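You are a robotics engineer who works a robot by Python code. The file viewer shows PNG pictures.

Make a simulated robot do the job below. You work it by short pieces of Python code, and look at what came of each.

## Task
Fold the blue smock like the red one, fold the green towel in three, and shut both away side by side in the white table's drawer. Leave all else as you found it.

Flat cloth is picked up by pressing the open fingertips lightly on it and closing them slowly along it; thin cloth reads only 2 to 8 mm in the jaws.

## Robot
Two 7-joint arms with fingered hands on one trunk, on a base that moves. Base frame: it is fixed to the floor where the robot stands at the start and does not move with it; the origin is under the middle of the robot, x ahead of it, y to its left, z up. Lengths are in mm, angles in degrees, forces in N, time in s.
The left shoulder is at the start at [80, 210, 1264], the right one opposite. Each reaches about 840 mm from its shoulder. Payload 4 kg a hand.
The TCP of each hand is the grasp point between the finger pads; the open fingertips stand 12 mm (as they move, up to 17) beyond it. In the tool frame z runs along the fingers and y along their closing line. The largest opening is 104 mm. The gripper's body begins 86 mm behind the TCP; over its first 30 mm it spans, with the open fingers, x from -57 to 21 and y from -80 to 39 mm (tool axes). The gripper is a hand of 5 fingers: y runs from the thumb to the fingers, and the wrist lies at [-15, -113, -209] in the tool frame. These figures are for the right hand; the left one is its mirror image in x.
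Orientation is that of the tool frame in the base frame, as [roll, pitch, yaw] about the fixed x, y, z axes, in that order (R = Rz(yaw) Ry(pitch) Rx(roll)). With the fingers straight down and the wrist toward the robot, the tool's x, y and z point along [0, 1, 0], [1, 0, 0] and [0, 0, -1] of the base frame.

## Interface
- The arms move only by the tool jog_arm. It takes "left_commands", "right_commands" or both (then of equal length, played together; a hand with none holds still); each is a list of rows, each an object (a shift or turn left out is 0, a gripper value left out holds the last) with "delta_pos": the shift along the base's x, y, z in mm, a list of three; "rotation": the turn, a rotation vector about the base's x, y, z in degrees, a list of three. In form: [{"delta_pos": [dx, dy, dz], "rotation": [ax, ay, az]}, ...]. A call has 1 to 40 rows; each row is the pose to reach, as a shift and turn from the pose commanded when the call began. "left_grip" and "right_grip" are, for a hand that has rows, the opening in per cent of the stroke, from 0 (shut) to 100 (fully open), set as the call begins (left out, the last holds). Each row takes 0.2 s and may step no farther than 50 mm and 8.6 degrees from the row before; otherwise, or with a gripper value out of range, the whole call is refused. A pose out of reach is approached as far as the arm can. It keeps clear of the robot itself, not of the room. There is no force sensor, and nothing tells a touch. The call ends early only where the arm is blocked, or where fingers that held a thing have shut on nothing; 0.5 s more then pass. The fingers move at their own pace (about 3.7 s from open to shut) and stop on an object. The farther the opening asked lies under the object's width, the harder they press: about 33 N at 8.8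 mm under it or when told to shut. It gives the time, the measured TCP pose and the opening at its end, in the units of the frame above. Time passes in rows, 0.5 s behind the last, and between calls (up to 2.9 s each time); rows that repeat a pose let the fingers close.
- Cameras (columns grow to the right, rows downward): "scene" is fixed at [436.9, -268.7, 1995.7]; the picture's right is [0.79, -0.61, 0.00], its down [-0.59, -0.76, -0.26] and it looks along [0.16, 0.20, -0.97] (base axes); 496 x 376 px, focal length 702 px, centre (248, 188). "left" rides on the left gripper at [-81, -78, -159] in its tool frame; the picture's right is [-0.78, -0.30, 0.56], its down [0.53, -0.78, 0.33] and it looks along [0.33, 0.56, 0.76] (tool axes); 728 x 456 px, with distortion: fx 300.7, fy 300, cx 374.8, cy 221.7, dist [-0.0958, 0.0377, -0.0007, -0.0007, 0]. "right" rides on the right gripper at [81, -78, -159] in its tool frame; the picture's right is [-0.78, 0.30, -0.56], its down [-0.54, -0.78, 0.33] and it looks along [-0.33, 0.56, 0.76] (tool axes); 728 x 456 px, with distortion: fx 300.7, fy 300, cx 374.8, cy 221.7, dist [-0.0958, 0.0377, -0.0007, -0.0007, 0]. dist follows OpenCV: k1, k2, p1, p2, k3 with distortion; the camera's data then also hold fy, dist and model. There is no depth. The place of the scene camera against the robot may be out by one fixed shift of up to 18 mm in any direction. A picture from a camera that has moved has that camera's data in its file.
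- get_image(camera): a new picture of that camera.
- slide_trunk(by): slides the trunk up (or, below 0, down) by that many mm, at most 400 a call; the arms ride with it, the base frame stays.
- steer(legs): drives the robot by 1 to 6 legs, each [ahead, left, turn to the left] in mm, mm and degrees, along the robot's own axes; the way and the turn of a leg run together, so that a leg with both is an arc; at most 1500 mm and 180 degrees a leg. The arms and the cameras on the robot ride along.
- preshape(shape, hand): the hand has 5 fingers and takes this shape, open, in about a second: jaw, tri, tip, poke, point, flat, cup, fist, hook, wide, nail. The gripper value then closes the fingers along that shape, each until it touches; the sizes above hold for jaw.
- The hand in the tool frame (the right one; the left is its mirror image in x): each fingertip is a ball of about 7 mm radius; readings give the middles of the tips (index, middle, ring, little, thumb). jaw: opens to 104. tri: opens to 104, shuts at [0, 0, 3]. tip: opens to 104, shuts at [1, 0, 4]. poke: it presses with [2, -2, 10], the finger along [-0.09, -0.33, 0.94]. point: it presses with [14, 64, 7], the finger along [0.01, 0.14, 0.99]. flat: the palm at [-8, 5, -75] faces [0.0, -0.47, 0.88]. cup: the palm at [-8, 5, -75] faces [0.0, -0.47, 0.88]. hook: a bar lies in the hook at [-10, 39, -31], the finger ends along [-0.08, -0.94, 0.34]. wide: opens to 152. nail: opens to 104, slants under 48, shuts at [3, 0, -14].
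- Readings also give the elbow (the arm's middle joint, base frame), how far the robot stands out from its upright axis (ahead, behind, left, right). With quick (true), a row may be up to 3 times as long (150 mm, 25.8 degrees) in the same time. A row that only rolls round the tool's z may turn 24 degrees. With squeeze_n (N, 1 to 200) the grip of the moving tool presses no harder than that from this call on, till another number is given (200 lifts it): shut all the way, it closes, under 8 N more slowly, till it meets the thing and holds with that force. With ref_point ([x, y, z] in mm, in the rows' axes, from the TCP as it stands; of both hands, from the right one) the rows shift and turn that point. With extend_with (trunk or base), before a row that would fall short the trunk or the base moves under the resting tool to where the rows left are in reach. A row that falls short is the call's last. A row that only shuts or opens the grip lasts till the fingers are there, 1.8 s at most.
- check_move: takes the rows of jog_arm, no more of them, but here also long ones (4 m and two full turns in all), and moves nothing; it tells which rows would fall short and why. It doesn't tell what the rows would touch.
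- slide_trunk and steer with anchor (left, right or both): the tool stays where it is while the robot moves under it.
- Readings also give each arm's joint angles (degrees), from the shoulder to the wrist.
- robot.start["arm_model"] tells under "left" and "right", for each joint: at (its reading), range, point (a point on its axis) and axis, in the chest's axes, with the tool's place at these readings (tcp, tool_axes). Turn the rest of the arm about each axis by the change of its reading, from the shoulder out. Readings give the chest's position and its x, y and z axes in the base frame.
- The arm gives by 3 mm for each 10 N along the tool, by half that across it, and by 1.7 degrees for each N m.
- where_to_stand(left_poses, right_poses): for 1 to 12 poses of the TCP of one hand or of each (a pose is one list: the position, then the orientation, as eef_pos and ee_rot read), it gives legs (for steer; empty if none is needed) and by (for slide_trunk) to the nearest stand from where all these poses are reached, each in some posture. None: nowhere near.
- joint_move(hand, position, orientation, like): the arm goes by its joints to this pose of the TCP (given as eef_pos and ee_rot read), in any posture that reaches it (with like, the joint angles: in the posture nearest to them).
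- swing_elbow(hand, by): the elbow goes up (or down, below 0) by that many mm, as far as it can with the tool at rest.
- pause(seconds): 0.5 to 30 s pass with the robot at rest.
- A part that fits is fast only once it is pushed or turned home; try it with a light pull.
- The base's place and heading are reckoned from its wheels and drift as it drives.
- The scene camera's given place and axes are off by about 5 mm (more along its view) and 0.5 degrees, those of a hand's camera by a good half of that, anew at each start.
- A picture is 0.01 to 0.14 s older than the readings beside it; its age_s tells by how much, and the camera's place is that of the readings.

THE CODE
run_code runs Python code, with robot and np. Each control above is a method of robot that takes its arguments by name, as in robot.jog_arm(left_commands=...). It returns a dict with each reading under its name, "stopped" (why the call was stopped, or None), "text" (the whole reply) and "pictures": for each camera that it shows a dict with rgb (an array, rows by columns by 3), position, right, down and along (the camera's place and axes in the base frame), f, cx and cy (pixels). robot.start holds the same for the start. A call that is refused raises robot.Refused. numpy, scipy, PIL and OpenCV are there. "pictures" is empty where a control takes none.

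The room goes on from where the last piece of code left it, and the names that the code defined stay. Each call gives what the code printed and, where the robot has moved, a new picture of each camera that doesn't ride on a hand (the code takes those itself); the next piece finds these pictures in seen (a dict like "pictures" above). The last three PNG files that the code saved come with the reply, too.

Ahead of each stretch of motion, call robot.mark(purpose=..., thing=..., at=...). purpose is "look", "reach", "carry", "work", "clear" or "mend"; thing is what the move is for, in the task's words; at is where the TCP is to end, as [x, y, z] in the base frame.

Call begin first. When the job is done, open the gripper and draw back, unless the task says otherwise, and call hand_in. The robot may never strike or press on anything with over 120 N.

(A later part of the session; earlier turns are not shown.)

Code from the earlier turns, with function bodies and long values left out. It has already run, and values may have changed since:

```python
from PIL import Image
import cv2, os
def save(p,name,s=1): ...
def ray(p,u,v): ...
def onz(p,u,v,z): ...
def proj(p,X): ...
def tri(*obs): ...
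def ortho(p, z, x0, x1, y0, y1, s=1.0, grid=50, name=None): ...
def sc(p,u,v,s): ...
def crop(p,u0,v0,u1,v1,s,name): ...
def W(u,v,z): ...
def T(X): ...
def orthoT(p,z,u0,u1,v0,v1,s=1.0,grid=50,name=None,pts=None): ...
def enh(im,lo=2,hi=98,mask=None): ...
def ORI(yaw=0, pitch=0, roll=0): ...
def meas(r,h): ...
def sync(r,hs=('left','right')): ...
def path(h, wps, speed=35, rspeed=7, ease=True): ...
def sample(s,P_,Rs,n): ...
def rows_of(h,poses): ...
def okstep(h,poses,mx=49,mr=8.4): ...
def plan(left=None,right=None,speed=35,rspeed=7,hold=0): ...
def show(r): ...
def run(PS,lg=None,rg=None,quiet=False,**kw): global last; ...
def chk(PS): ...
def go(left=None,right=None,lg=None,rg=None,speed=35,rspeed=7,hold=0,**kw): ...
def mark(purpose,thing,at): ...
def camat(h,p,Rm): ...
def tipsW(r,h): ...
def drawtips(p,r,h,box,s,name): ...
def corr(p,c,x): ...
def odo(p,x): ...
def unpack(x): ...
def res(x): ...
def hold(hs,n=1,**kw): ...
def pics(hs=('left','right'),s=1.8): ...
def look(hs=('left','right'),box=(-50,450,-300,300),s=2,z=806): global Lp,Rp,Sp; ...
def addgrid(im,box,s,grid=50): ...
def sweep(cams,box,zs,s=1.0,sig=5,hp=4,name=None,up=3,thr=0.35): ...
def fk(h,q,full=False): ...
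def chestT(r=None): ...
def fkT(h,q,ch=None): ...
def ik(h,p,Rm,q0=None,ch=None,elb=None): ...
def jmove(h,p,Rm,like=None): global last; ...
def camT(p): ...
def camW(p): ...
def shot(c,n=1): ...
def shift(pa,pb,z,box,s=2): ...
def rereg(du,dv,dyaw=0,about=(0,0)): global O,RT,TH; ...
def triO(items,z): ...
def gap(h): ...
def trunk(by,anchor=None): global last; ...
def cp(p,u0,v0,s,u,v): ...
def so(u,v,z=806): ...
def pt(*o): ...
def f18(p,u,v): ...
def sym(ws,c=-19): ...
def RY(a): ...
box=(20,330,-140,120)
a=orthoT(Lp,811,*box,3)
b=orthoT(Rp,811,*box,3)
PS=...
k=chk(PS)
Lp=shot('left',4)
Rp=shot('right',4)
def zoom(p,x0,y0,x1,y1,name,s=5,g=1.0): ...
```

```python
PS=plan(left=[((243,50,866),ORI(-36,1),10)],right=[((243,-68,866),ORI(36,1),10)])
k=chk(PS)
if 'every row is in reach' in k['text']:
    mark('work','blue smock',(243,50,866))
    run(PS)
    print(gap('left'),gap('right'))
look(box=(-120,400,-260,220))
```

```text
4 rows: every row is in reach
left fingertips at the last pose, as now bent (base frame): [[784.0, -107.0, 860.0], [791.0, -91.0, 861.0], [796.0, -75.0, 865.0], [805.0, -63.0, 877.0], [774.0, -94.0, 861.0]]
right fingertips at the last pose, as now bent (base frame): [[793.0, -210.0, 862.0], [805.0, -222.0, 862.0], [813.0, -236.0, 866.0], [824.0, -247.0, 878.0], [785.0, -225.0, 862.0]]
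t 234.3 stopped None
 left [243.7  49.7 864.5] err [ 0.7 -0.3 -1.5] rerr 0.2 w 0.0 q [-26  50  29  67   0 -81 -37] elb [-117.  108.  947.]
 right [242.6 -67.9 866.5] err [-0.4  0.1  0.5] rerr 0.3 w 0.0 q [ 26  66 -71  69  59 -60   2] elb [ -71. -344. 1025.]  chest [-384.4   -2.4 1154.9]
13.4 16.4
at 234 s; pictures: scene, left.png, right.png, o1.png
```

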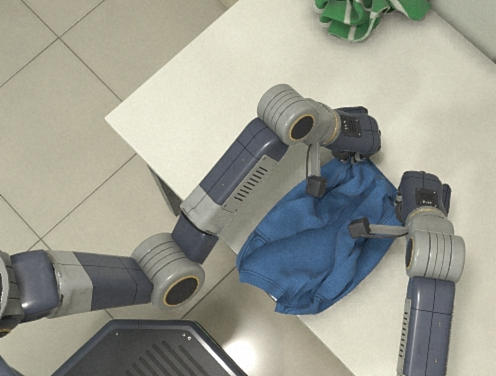

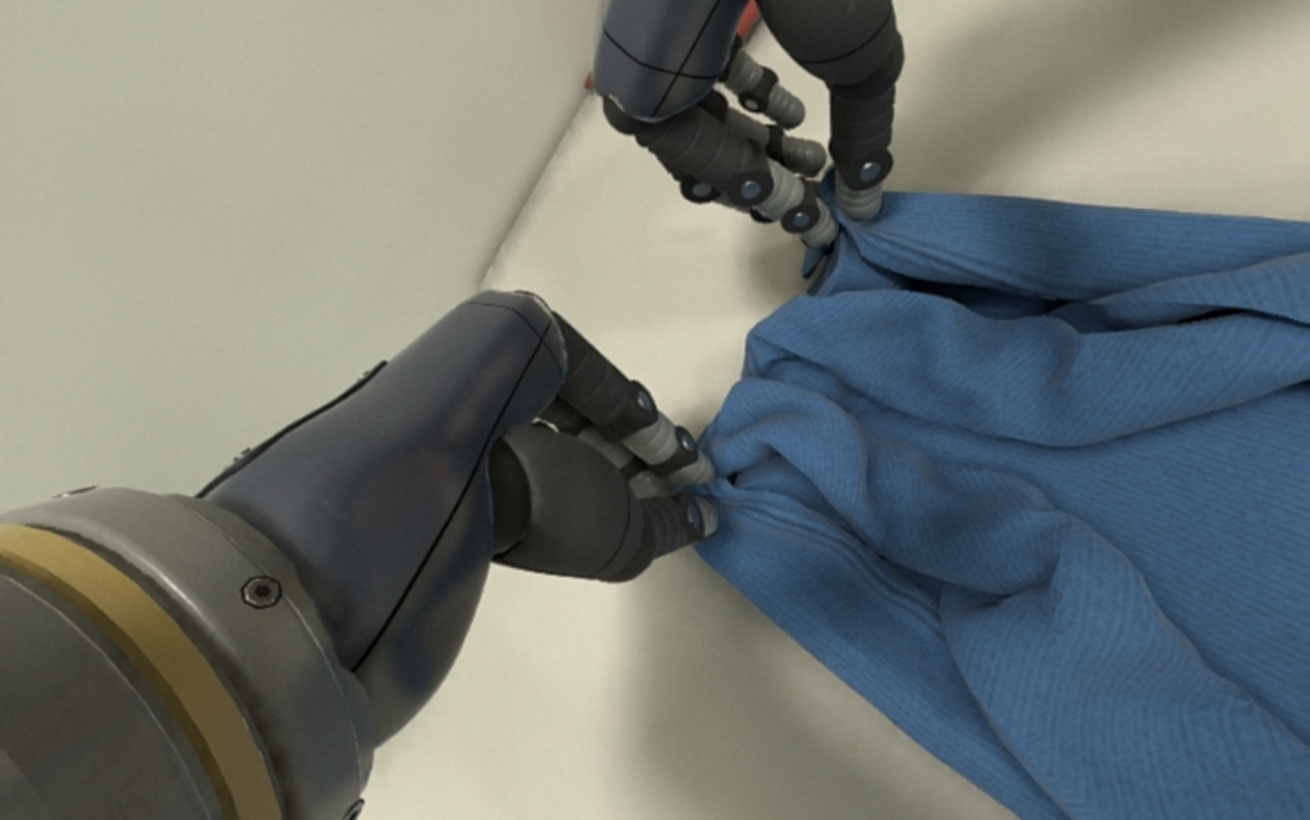

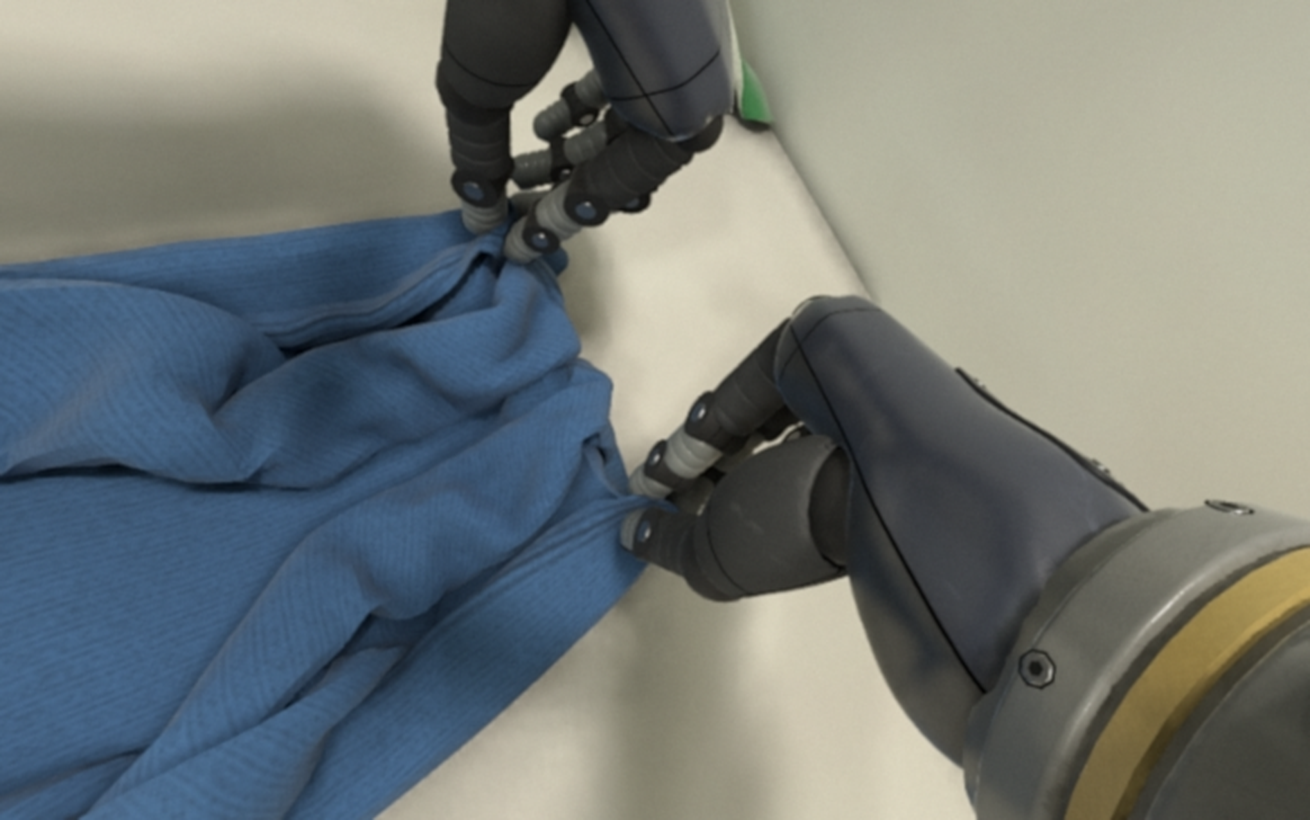

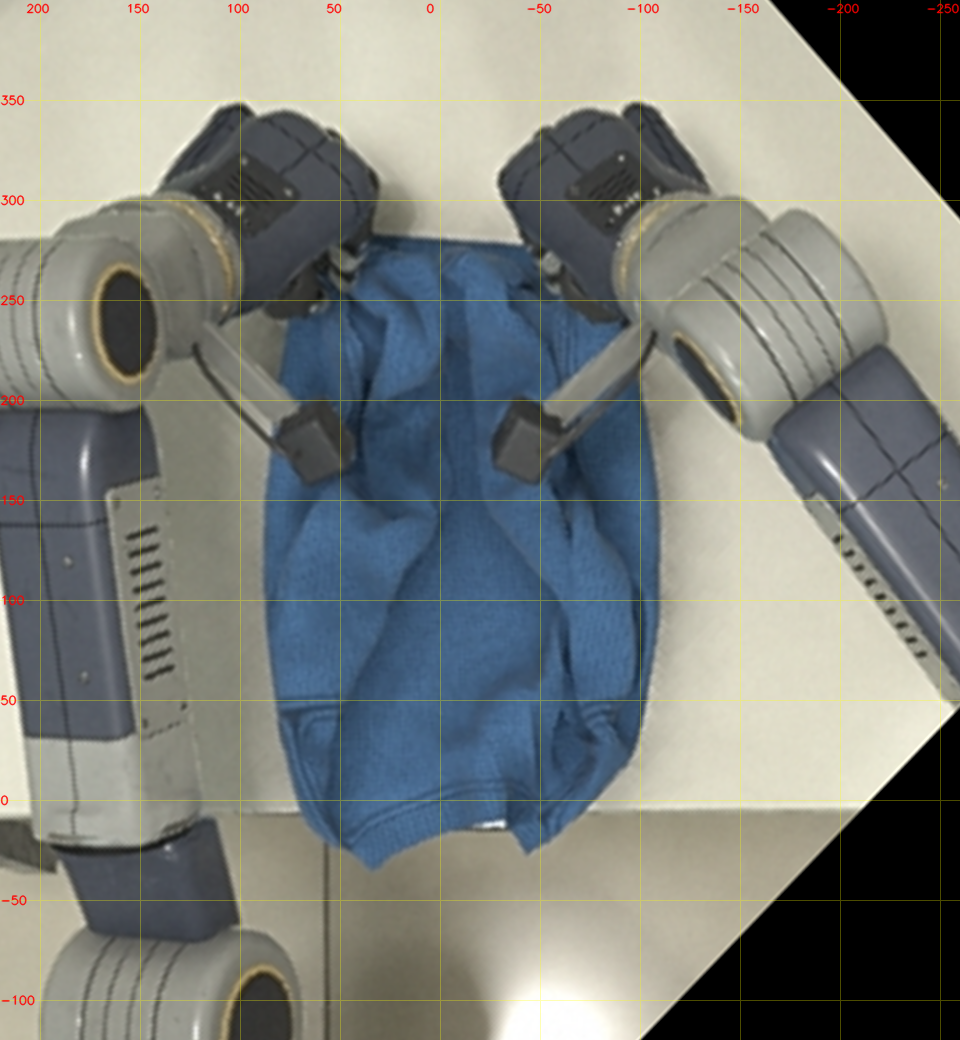

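```python
PS=plan(left=[((246,58,838),ORI(-27,1),14),((248,62,815),ORI(-22,1),10)],right=[((246,-84,838),ORI(27,1),14),((248,-94,814.5),ORI(22,1),10)])
mark('mend','blue smock',(248,62,815))
run(PS)
hold(['left','right'],2,lg=40,rg=40)
PS=plan(left=[((248,64,838),None,14),((150,105,895),ORI(-45,4))],right=[((248,-96,838),None,14),((150,-135,895),ORI(45,4))])
k=chk(PS)
if 'every row is in reach' in k['text']:
    mark('reach','blue smock',(110,45,825))
    run(PS)
look(box=(-120,400,-260,220))
```

```text
t 235.7 stopped None
 left [248.3  61.3 816.5] err [ 0.3 -0.7  1.5] rerr 0.1 w 0.0 q [-29  44  32  67  -7 -70 -24] elb [-141.  104.  927.]
 right [247.  -93.9 816.5] err [-1.   0.1  2. ] rerr 0.2 w 0.0 q [ 27  60 -73  69  45 -56  18] elb [ -88. -344.  996.]  chest [-386.2   -2.3 1153.5]
t 237.7 stopped None
 left [248.7  61.7 814.3] err [ 0.7 -0.3 -0.7] rerr 0.0 w 36.1 q [-29  44  32  67  -7 -70 -24] elb [-142.  105.  927.]
 right [247.4 -94.3 814.6] err [-0.6 -0.3  0.1] rerr 0.2 w 36.3 q [ 27  59 -73  69  45 -56  18] elb [ -88. -344.  996.]  chest [-384.9   -2.4 1153.3]
6 rows: every row is in reach
left fingertips at the last pose, as now bent (base frame): [[702.0, -77.0, 893.0], [709.0, -60.0, 892.0], [718.0, -46.0, 895.0], [728.0, -35.0, 907.0], [667.0, -42.0, 890.0]]
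right fingertips at the last pose, as now bent (base frame): [[720.0, -270.0, 894.0], [735.0, -279.0, 894.0], [744.0, -294.0, 896.0], [757.0, -303.0, 909.0], [696.0, -309.0, 892.0]]
t 240.1 stopped None
 left [149.5 104.5 894. ] err [-0.5 -0.5 -1. ] rerr 0.0 w 40.0 q [ -24   39   33   94   12 -101  -48] elb [-154.  127.  909.]
 right [ 149.3 -135.3  895.2] err [-0.7 -0.3  0.2] rerr 0.1 w 39.8 q [ 49  61 -73  94  67 -66  -9] elb [-151. -419. 1001.]  chest [-385.2   -2.6 1153.5]
at 240 s; pictures: scene, left.png, right.png, o1.png
```

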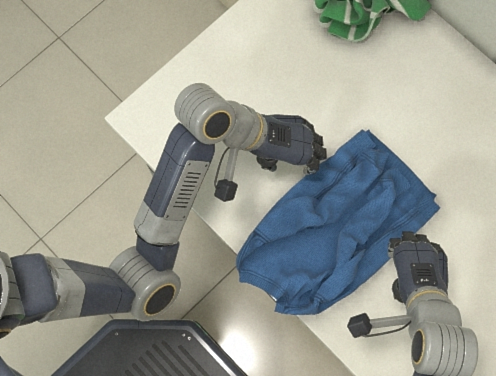

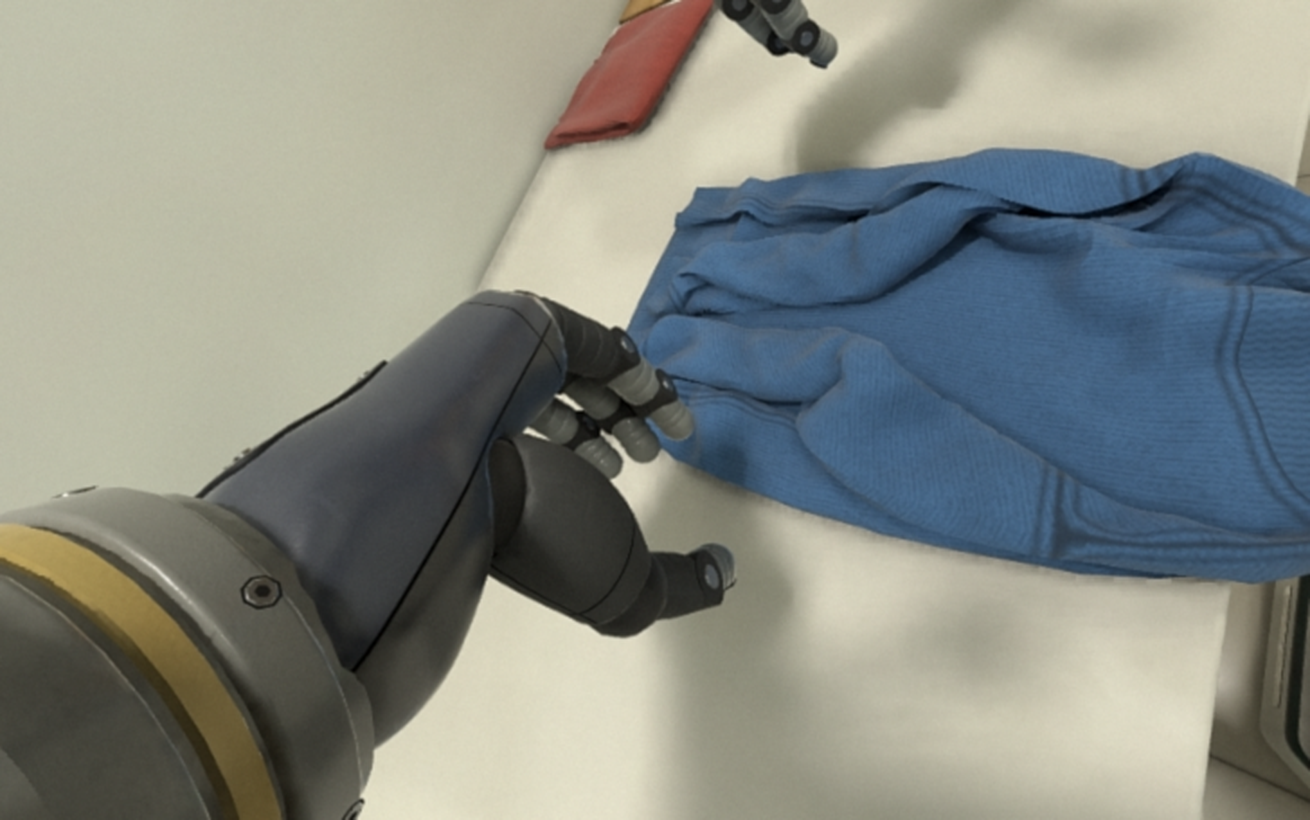

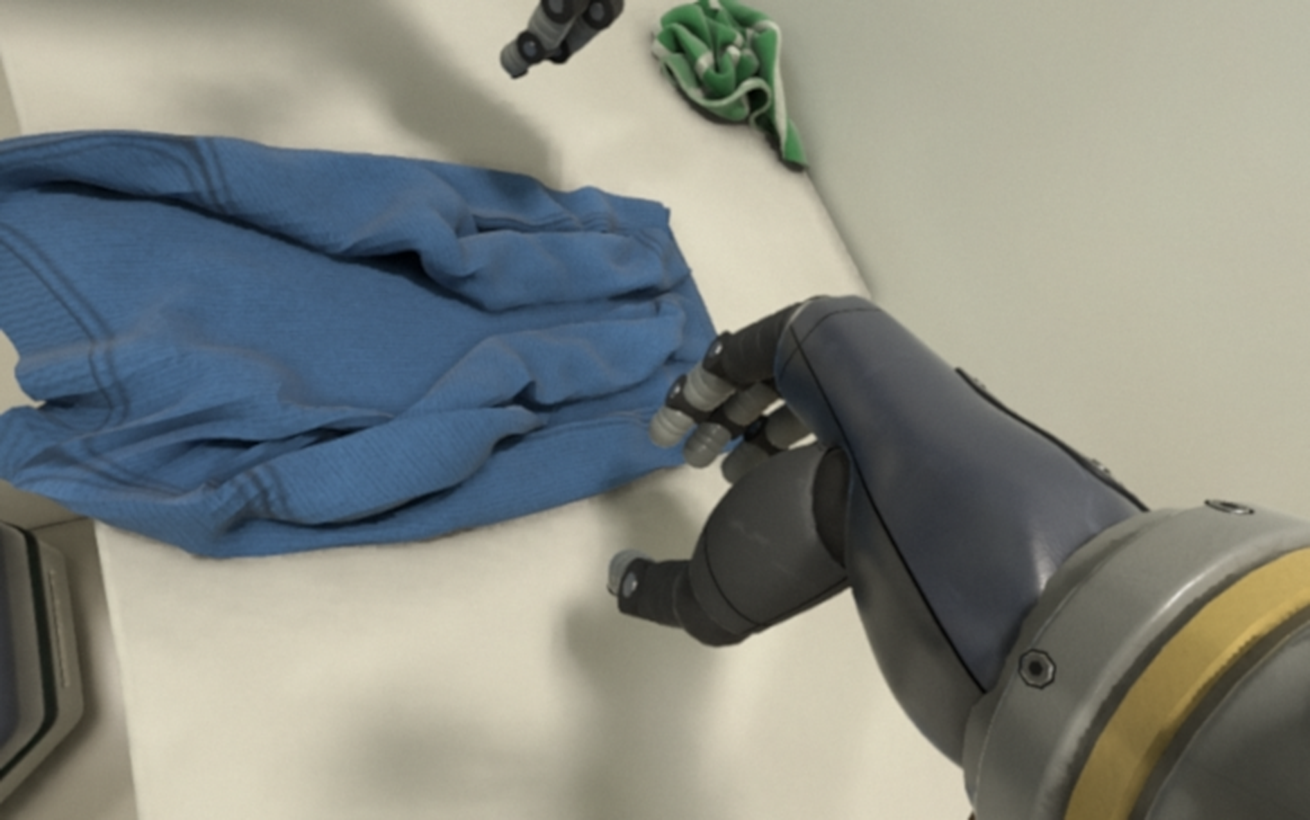

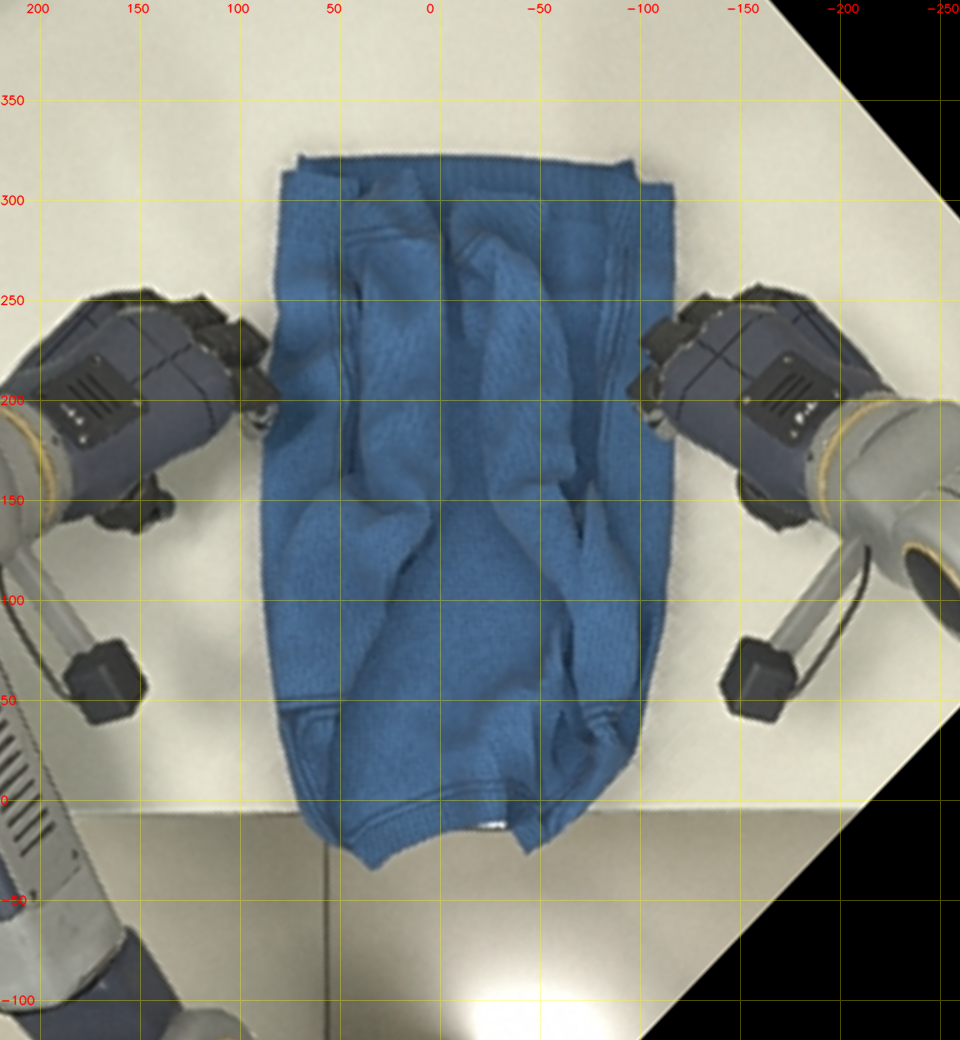

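```python
Lp=shot('left',4);Rp=shot('right',4);Sp=shot('scene',8)
box=(-40,260,-140,120)
Z,C=sweep([Lp,Rp,Sp],box,np.arange(800,846,0.8),sig=4,name='h.png',thr=0.25)
a=orthoT(Lp,820,*box,3);b=orthoT(Rp,820,*box,3);cc=orthoT(Sp,820,*box,3)
Image.fromarray(np.hstack([a,b])).save('a.png');Image.fromarray((255*(cc/255.)**0.7).astype(np.uint8)).save('b.png')
```

```text
at 240 s; pictures: h.png, a.png, b.png
```

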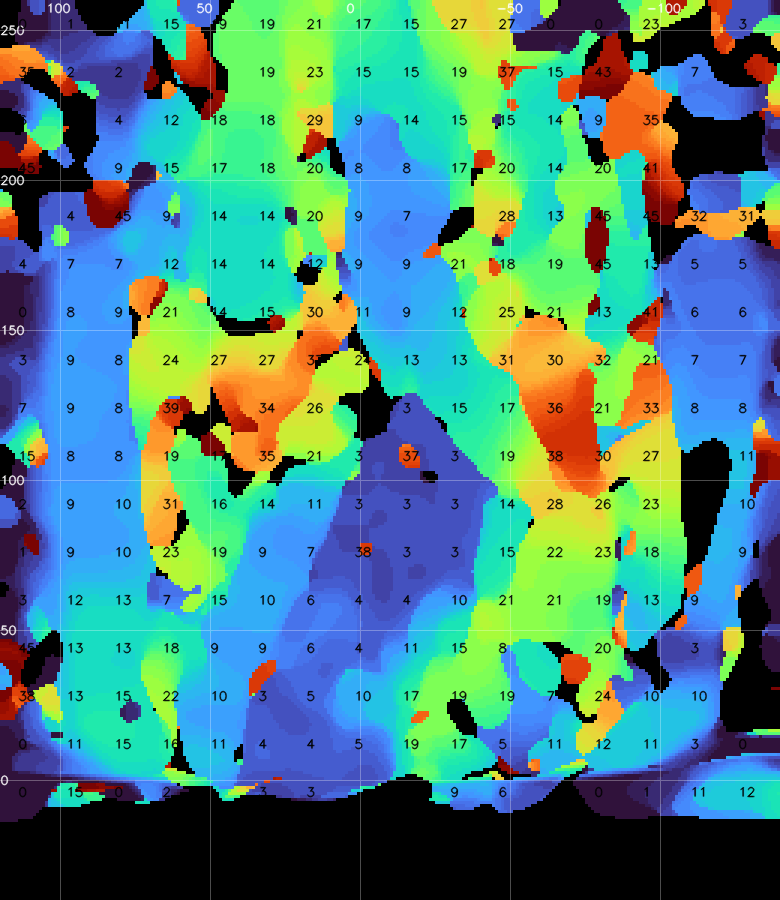

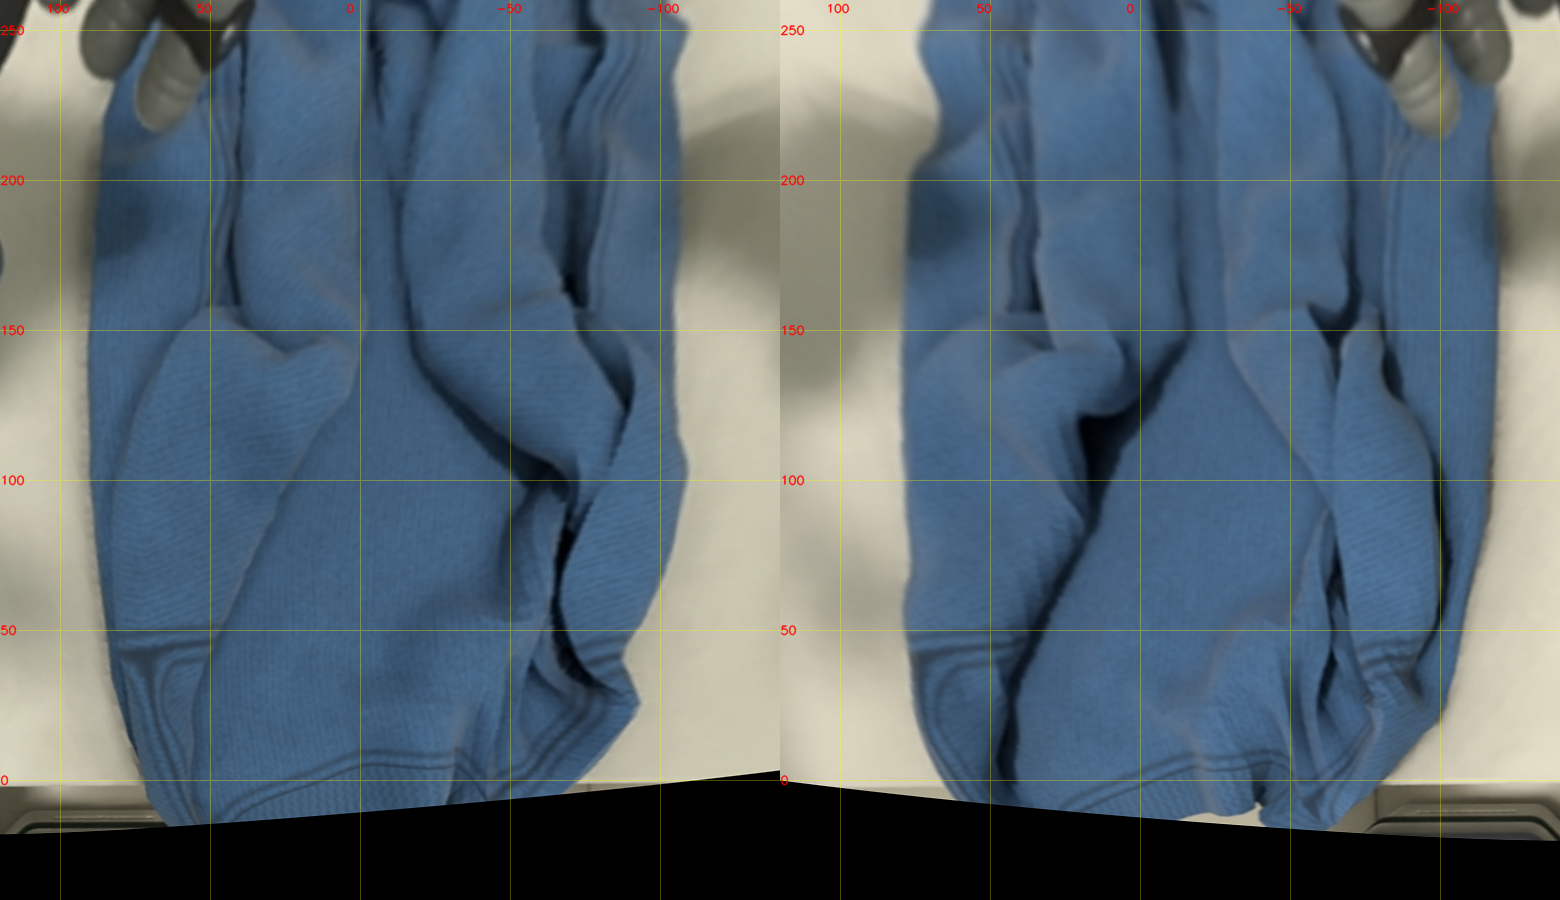

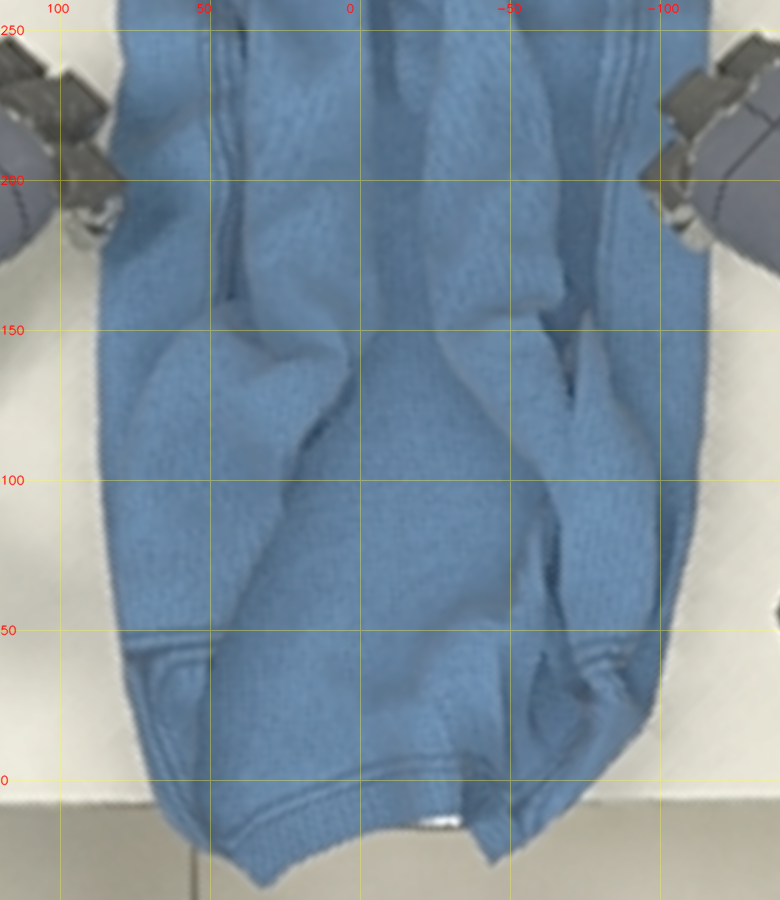

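```python
PS=plan(left=[((225,0,885),ORI(-68,2)),((256,-41,848),ORI(-72,1),25),((256,-41,822),None,10)],right=[((150,-180,897),ORI(45,4)),((150,-205,900),ORI(45,4)),((150,-208,900),None)])
k=chk(PS)
if 'every row is in reach' in k['text']:
    mark('reach','blue smock',(256,-41,822))
    run(PS,lg=42,rg=42)
look(box=(-120,400,-260,220))
```

```text
9 rows: every row is in reach
left fingertips at the last pose, as now bent (base frame): [[811.0, -216.0, 817.0], [826.0, -209.0, 817.0], [842.0, -202.0, 821.0], [855.0, -198.0, 833.0], [793.0, -162.0, 817.0]]
right fingertips at the last pose, as now bent (base frame): [[730.0, -341.0, 898.0], [743.0, -350.0, 898.0], [756.0, -361.0, 902.0], [769.0, -370.0, 914.0], [700.0, -387.0, 895.0]]
t 242.5 stopped None
 left [255.7 -41.3 820.8] err [-0.3 -0.3 -1.2] rerr 0.2 w 42.3 q [-20  64  24  30  13 -75 -68] elb [ -68.  111. 1004.]
 right [ 149.2 -207.8  900.9] err [-0.8  0.2  0.9] rerr 0.1 w 42.1 q [ 58  61 -71  92  74 -69 -21] elb [-184. -441. 1003.]  chest [-384.8   -3.1 1153.4]
at 243 s; pictures: scene, left.png, right.png, o1.png
```

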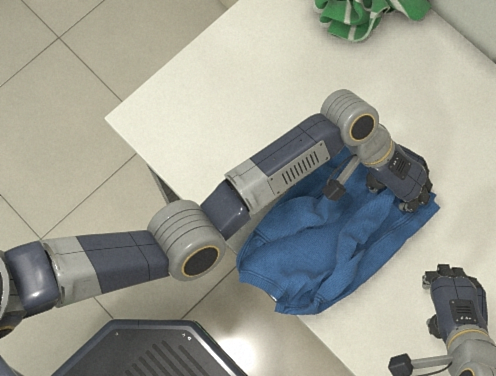

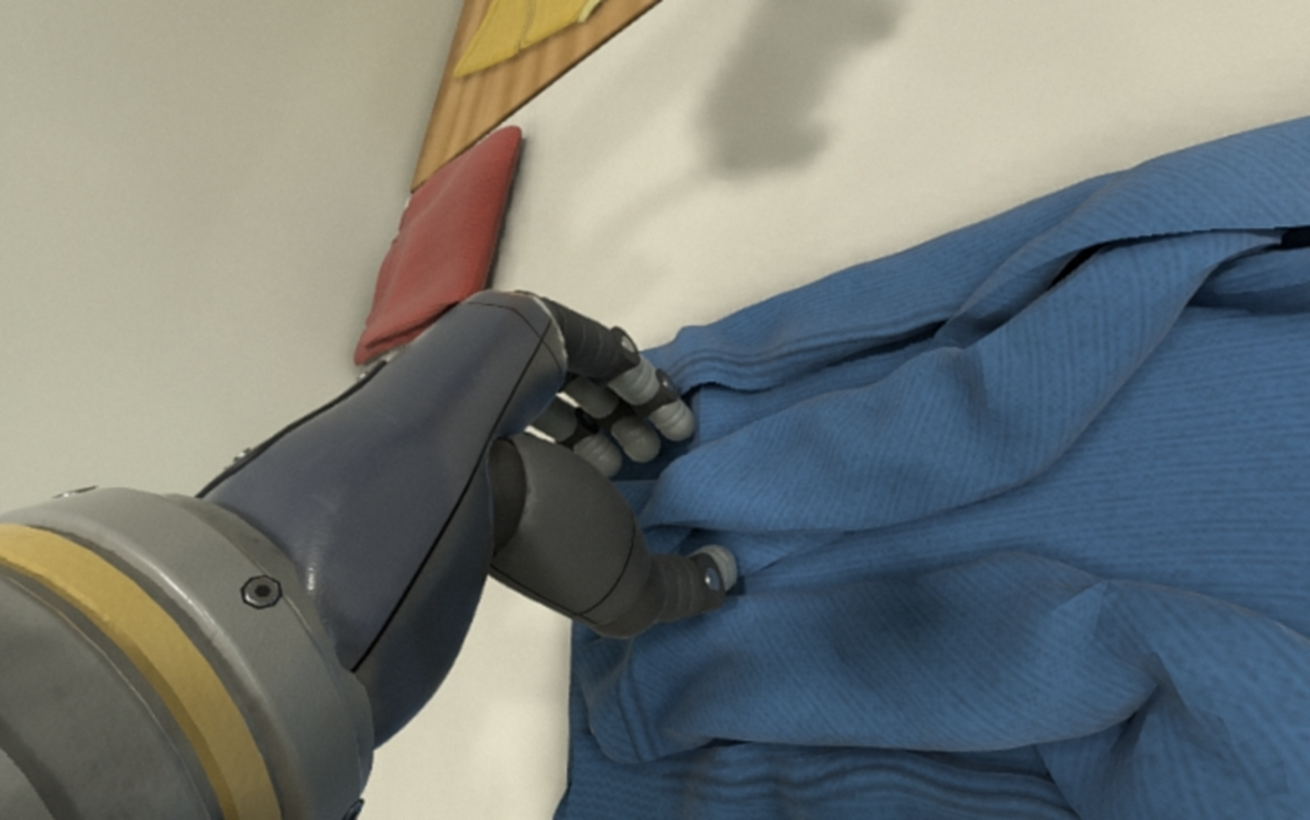

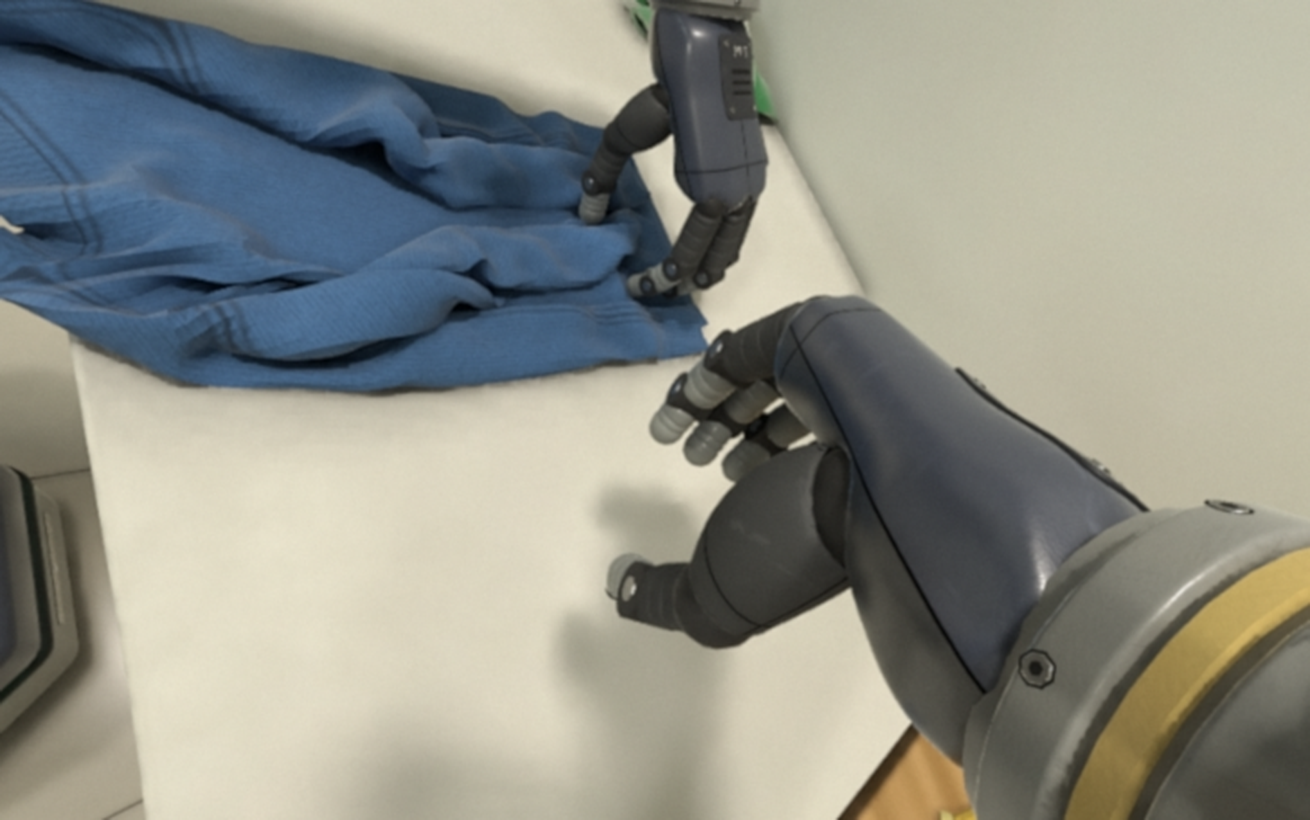

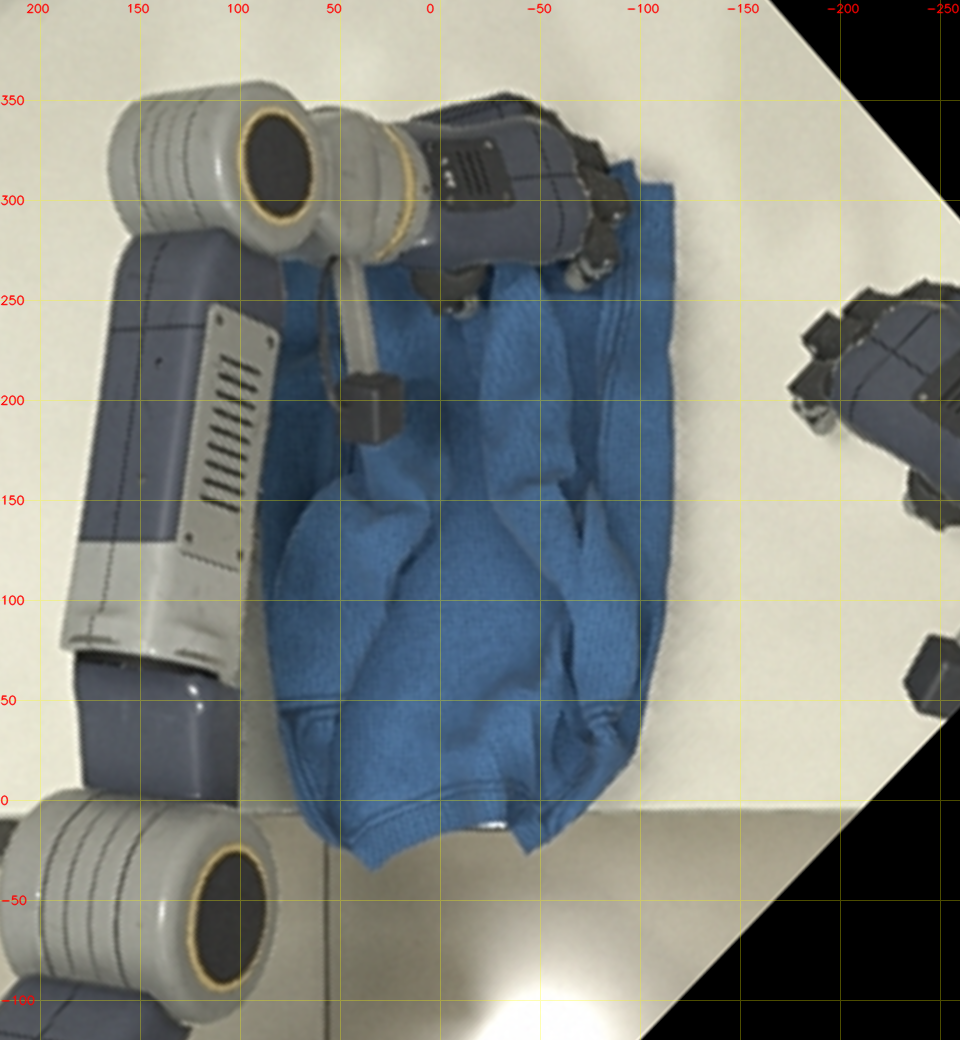

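```python
hold(['left'],3,lg=0,squeeze_n=7);print(gap('left'))
PS=plan(left=[((245,-32,860),ORI(-68,1),18),((200,25,915),ORI(-50,1),25)])
k=chk(PS)
if 'every row is in reach' in k['text']:
    mark('work','blue smock',(200,25,915))
    run(PS);print(gap('left'))
look(box=(-120,400,-260,220))
```

```text
t 245.1 stopped None
 left [255.7 -41.2 820.9] err [-0.3 -0.2 -1.1] rerr 0.3 w 0.0 q [-20  64  24  30  13 -75 -68] elb [ -68.  111. 1004.]
 right [ 149.6 -208.1  900. ] err [-0.4 -0.1  0. ] rerr 0.1 w 42.1 q [ 58  61 -71  92  74 -69 -21] elb [-184. -440. 1003.]  chest [-384.7   -3.1 1153.4]
11.5
6 rows: every row is in reach
left fingertips at the last pose, as now bent (base frame): [[740.0, -138.0, 909.0], [752.0, -123.0, 910.0], [760.0, -108.0, 914.0], [773.0, -100.0, 926.0], [737.0, -123.0, 910.0]]
t 246.9 stopped None
 left [199.6  24.5 913.6] err [-0.4 -0.5 -1.4] rerr 0.1 w 0.0 q [-27  51  27  75   6 -95 -44] elb [-115.  100.  952.]
 right [ 149.9 -208.3  899.7] err [-0.1 -0.3 -0.3] rerr 0.1 w 42.1 q [ 58  61 -71  92  74 -69 -21] elb [-184. -440. 1003.]  chest [-384.8   -3.1 1154.2]
11.4
at 247 s; pictures: scene, left.png, right.png, o1.png
```

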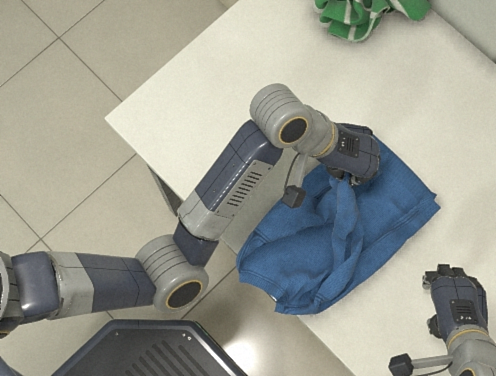

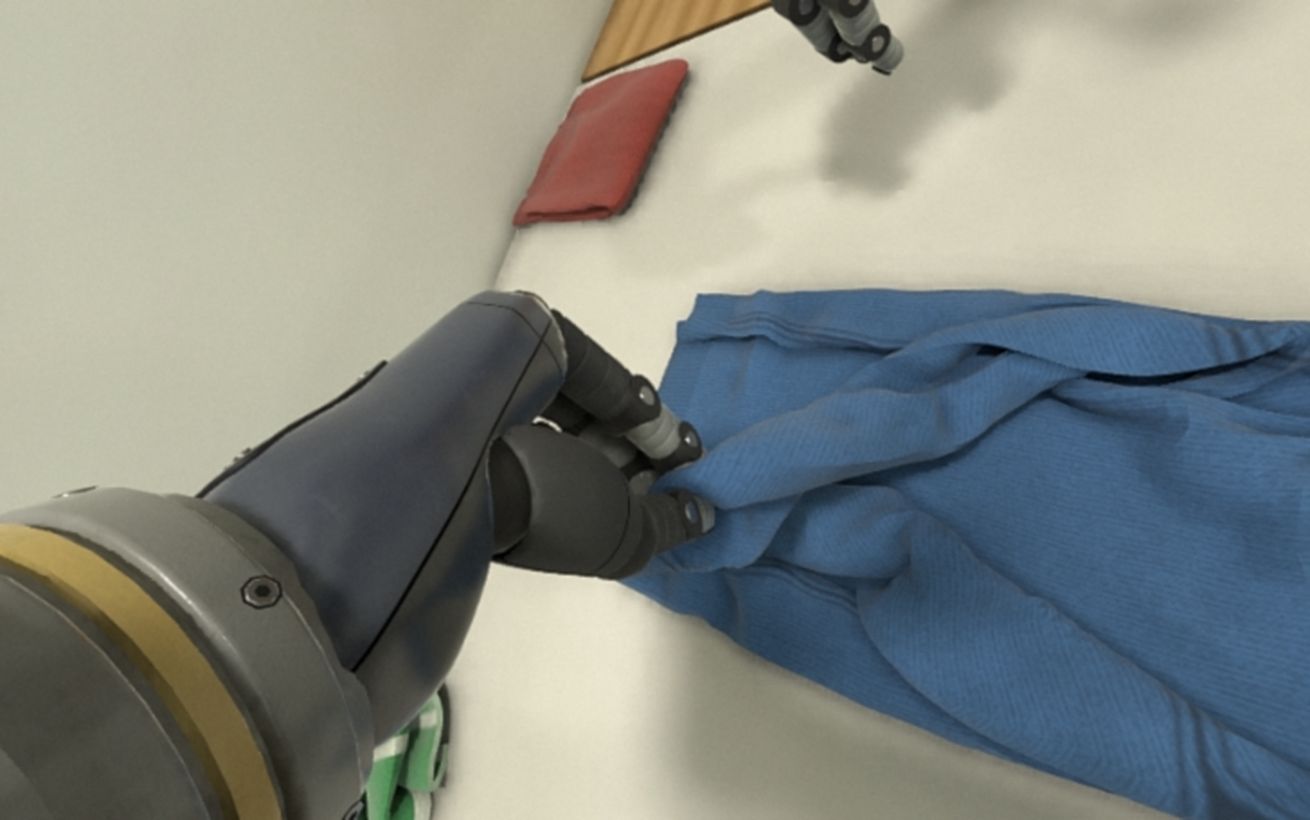

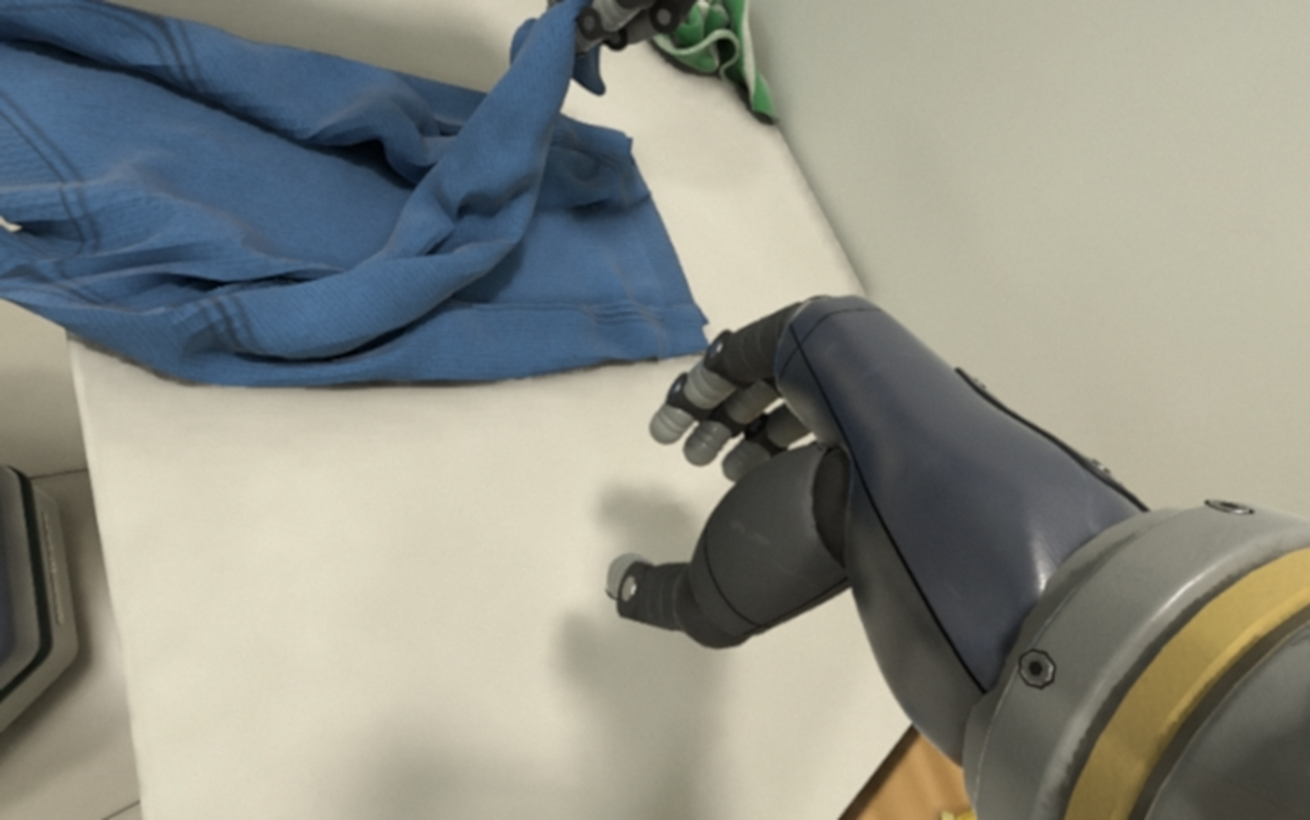

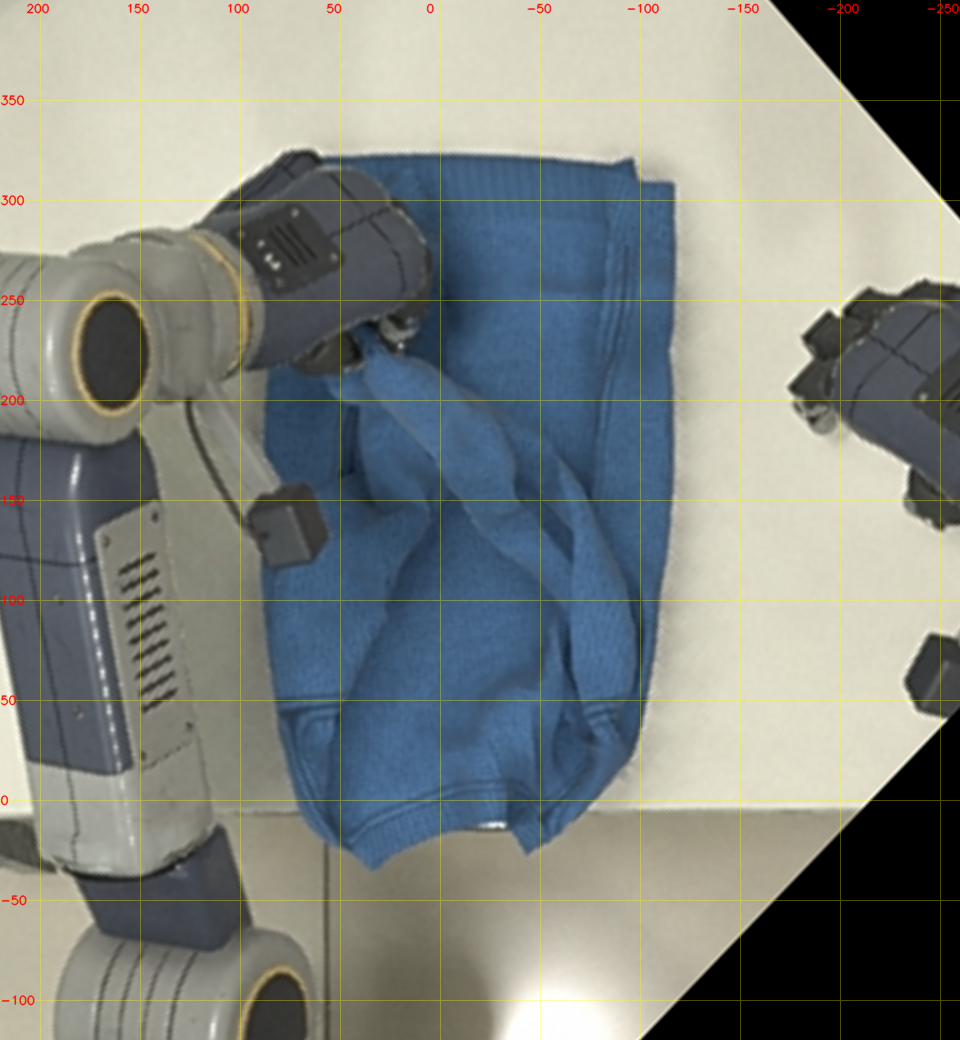

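```python
PS=plan(left=[((165,80,920),ORI(-35,1),22),((140,118,915),ORI(-25,1),14)])
k=chk(PS)
if 'every row is in reach' in k['text']:
    mark('work','blue smock',(140,118,915))
    run(PS);print(gap('left'))
look(box=(-120,400,-260,220))
```

```text
7 rows: every row is in reach
left fingertips at the last pose, as now bent (base frame): [[674.0, -51.0, 909.0], [679.0, -33.0, 910.0], [681.0, -17.0, 914.0], [688.0, -3.0, 926.0], [666.0, -39.0, 910.0]]
t 249.5 stopped None
 left [140.2 118.1 913.5] err [ 0.2  0.1 -1.5] rerr 0.4 w 0.0 q [ -29   38   32  101   -2 -100  -30] elb [-163.  117.  908.]
 right [ 149.5 -208.   900. ] err [-0.5  0.   0. ] rerr 0.1 w 42.1 q [ 58  61 -71  92  74 -69 -21] elb [-184. -440. 1003.]  chest [-385.3   -2.9 1153.6]
11.4
at 250 s; pictures: scene, left.png, right.png, o1.png
```

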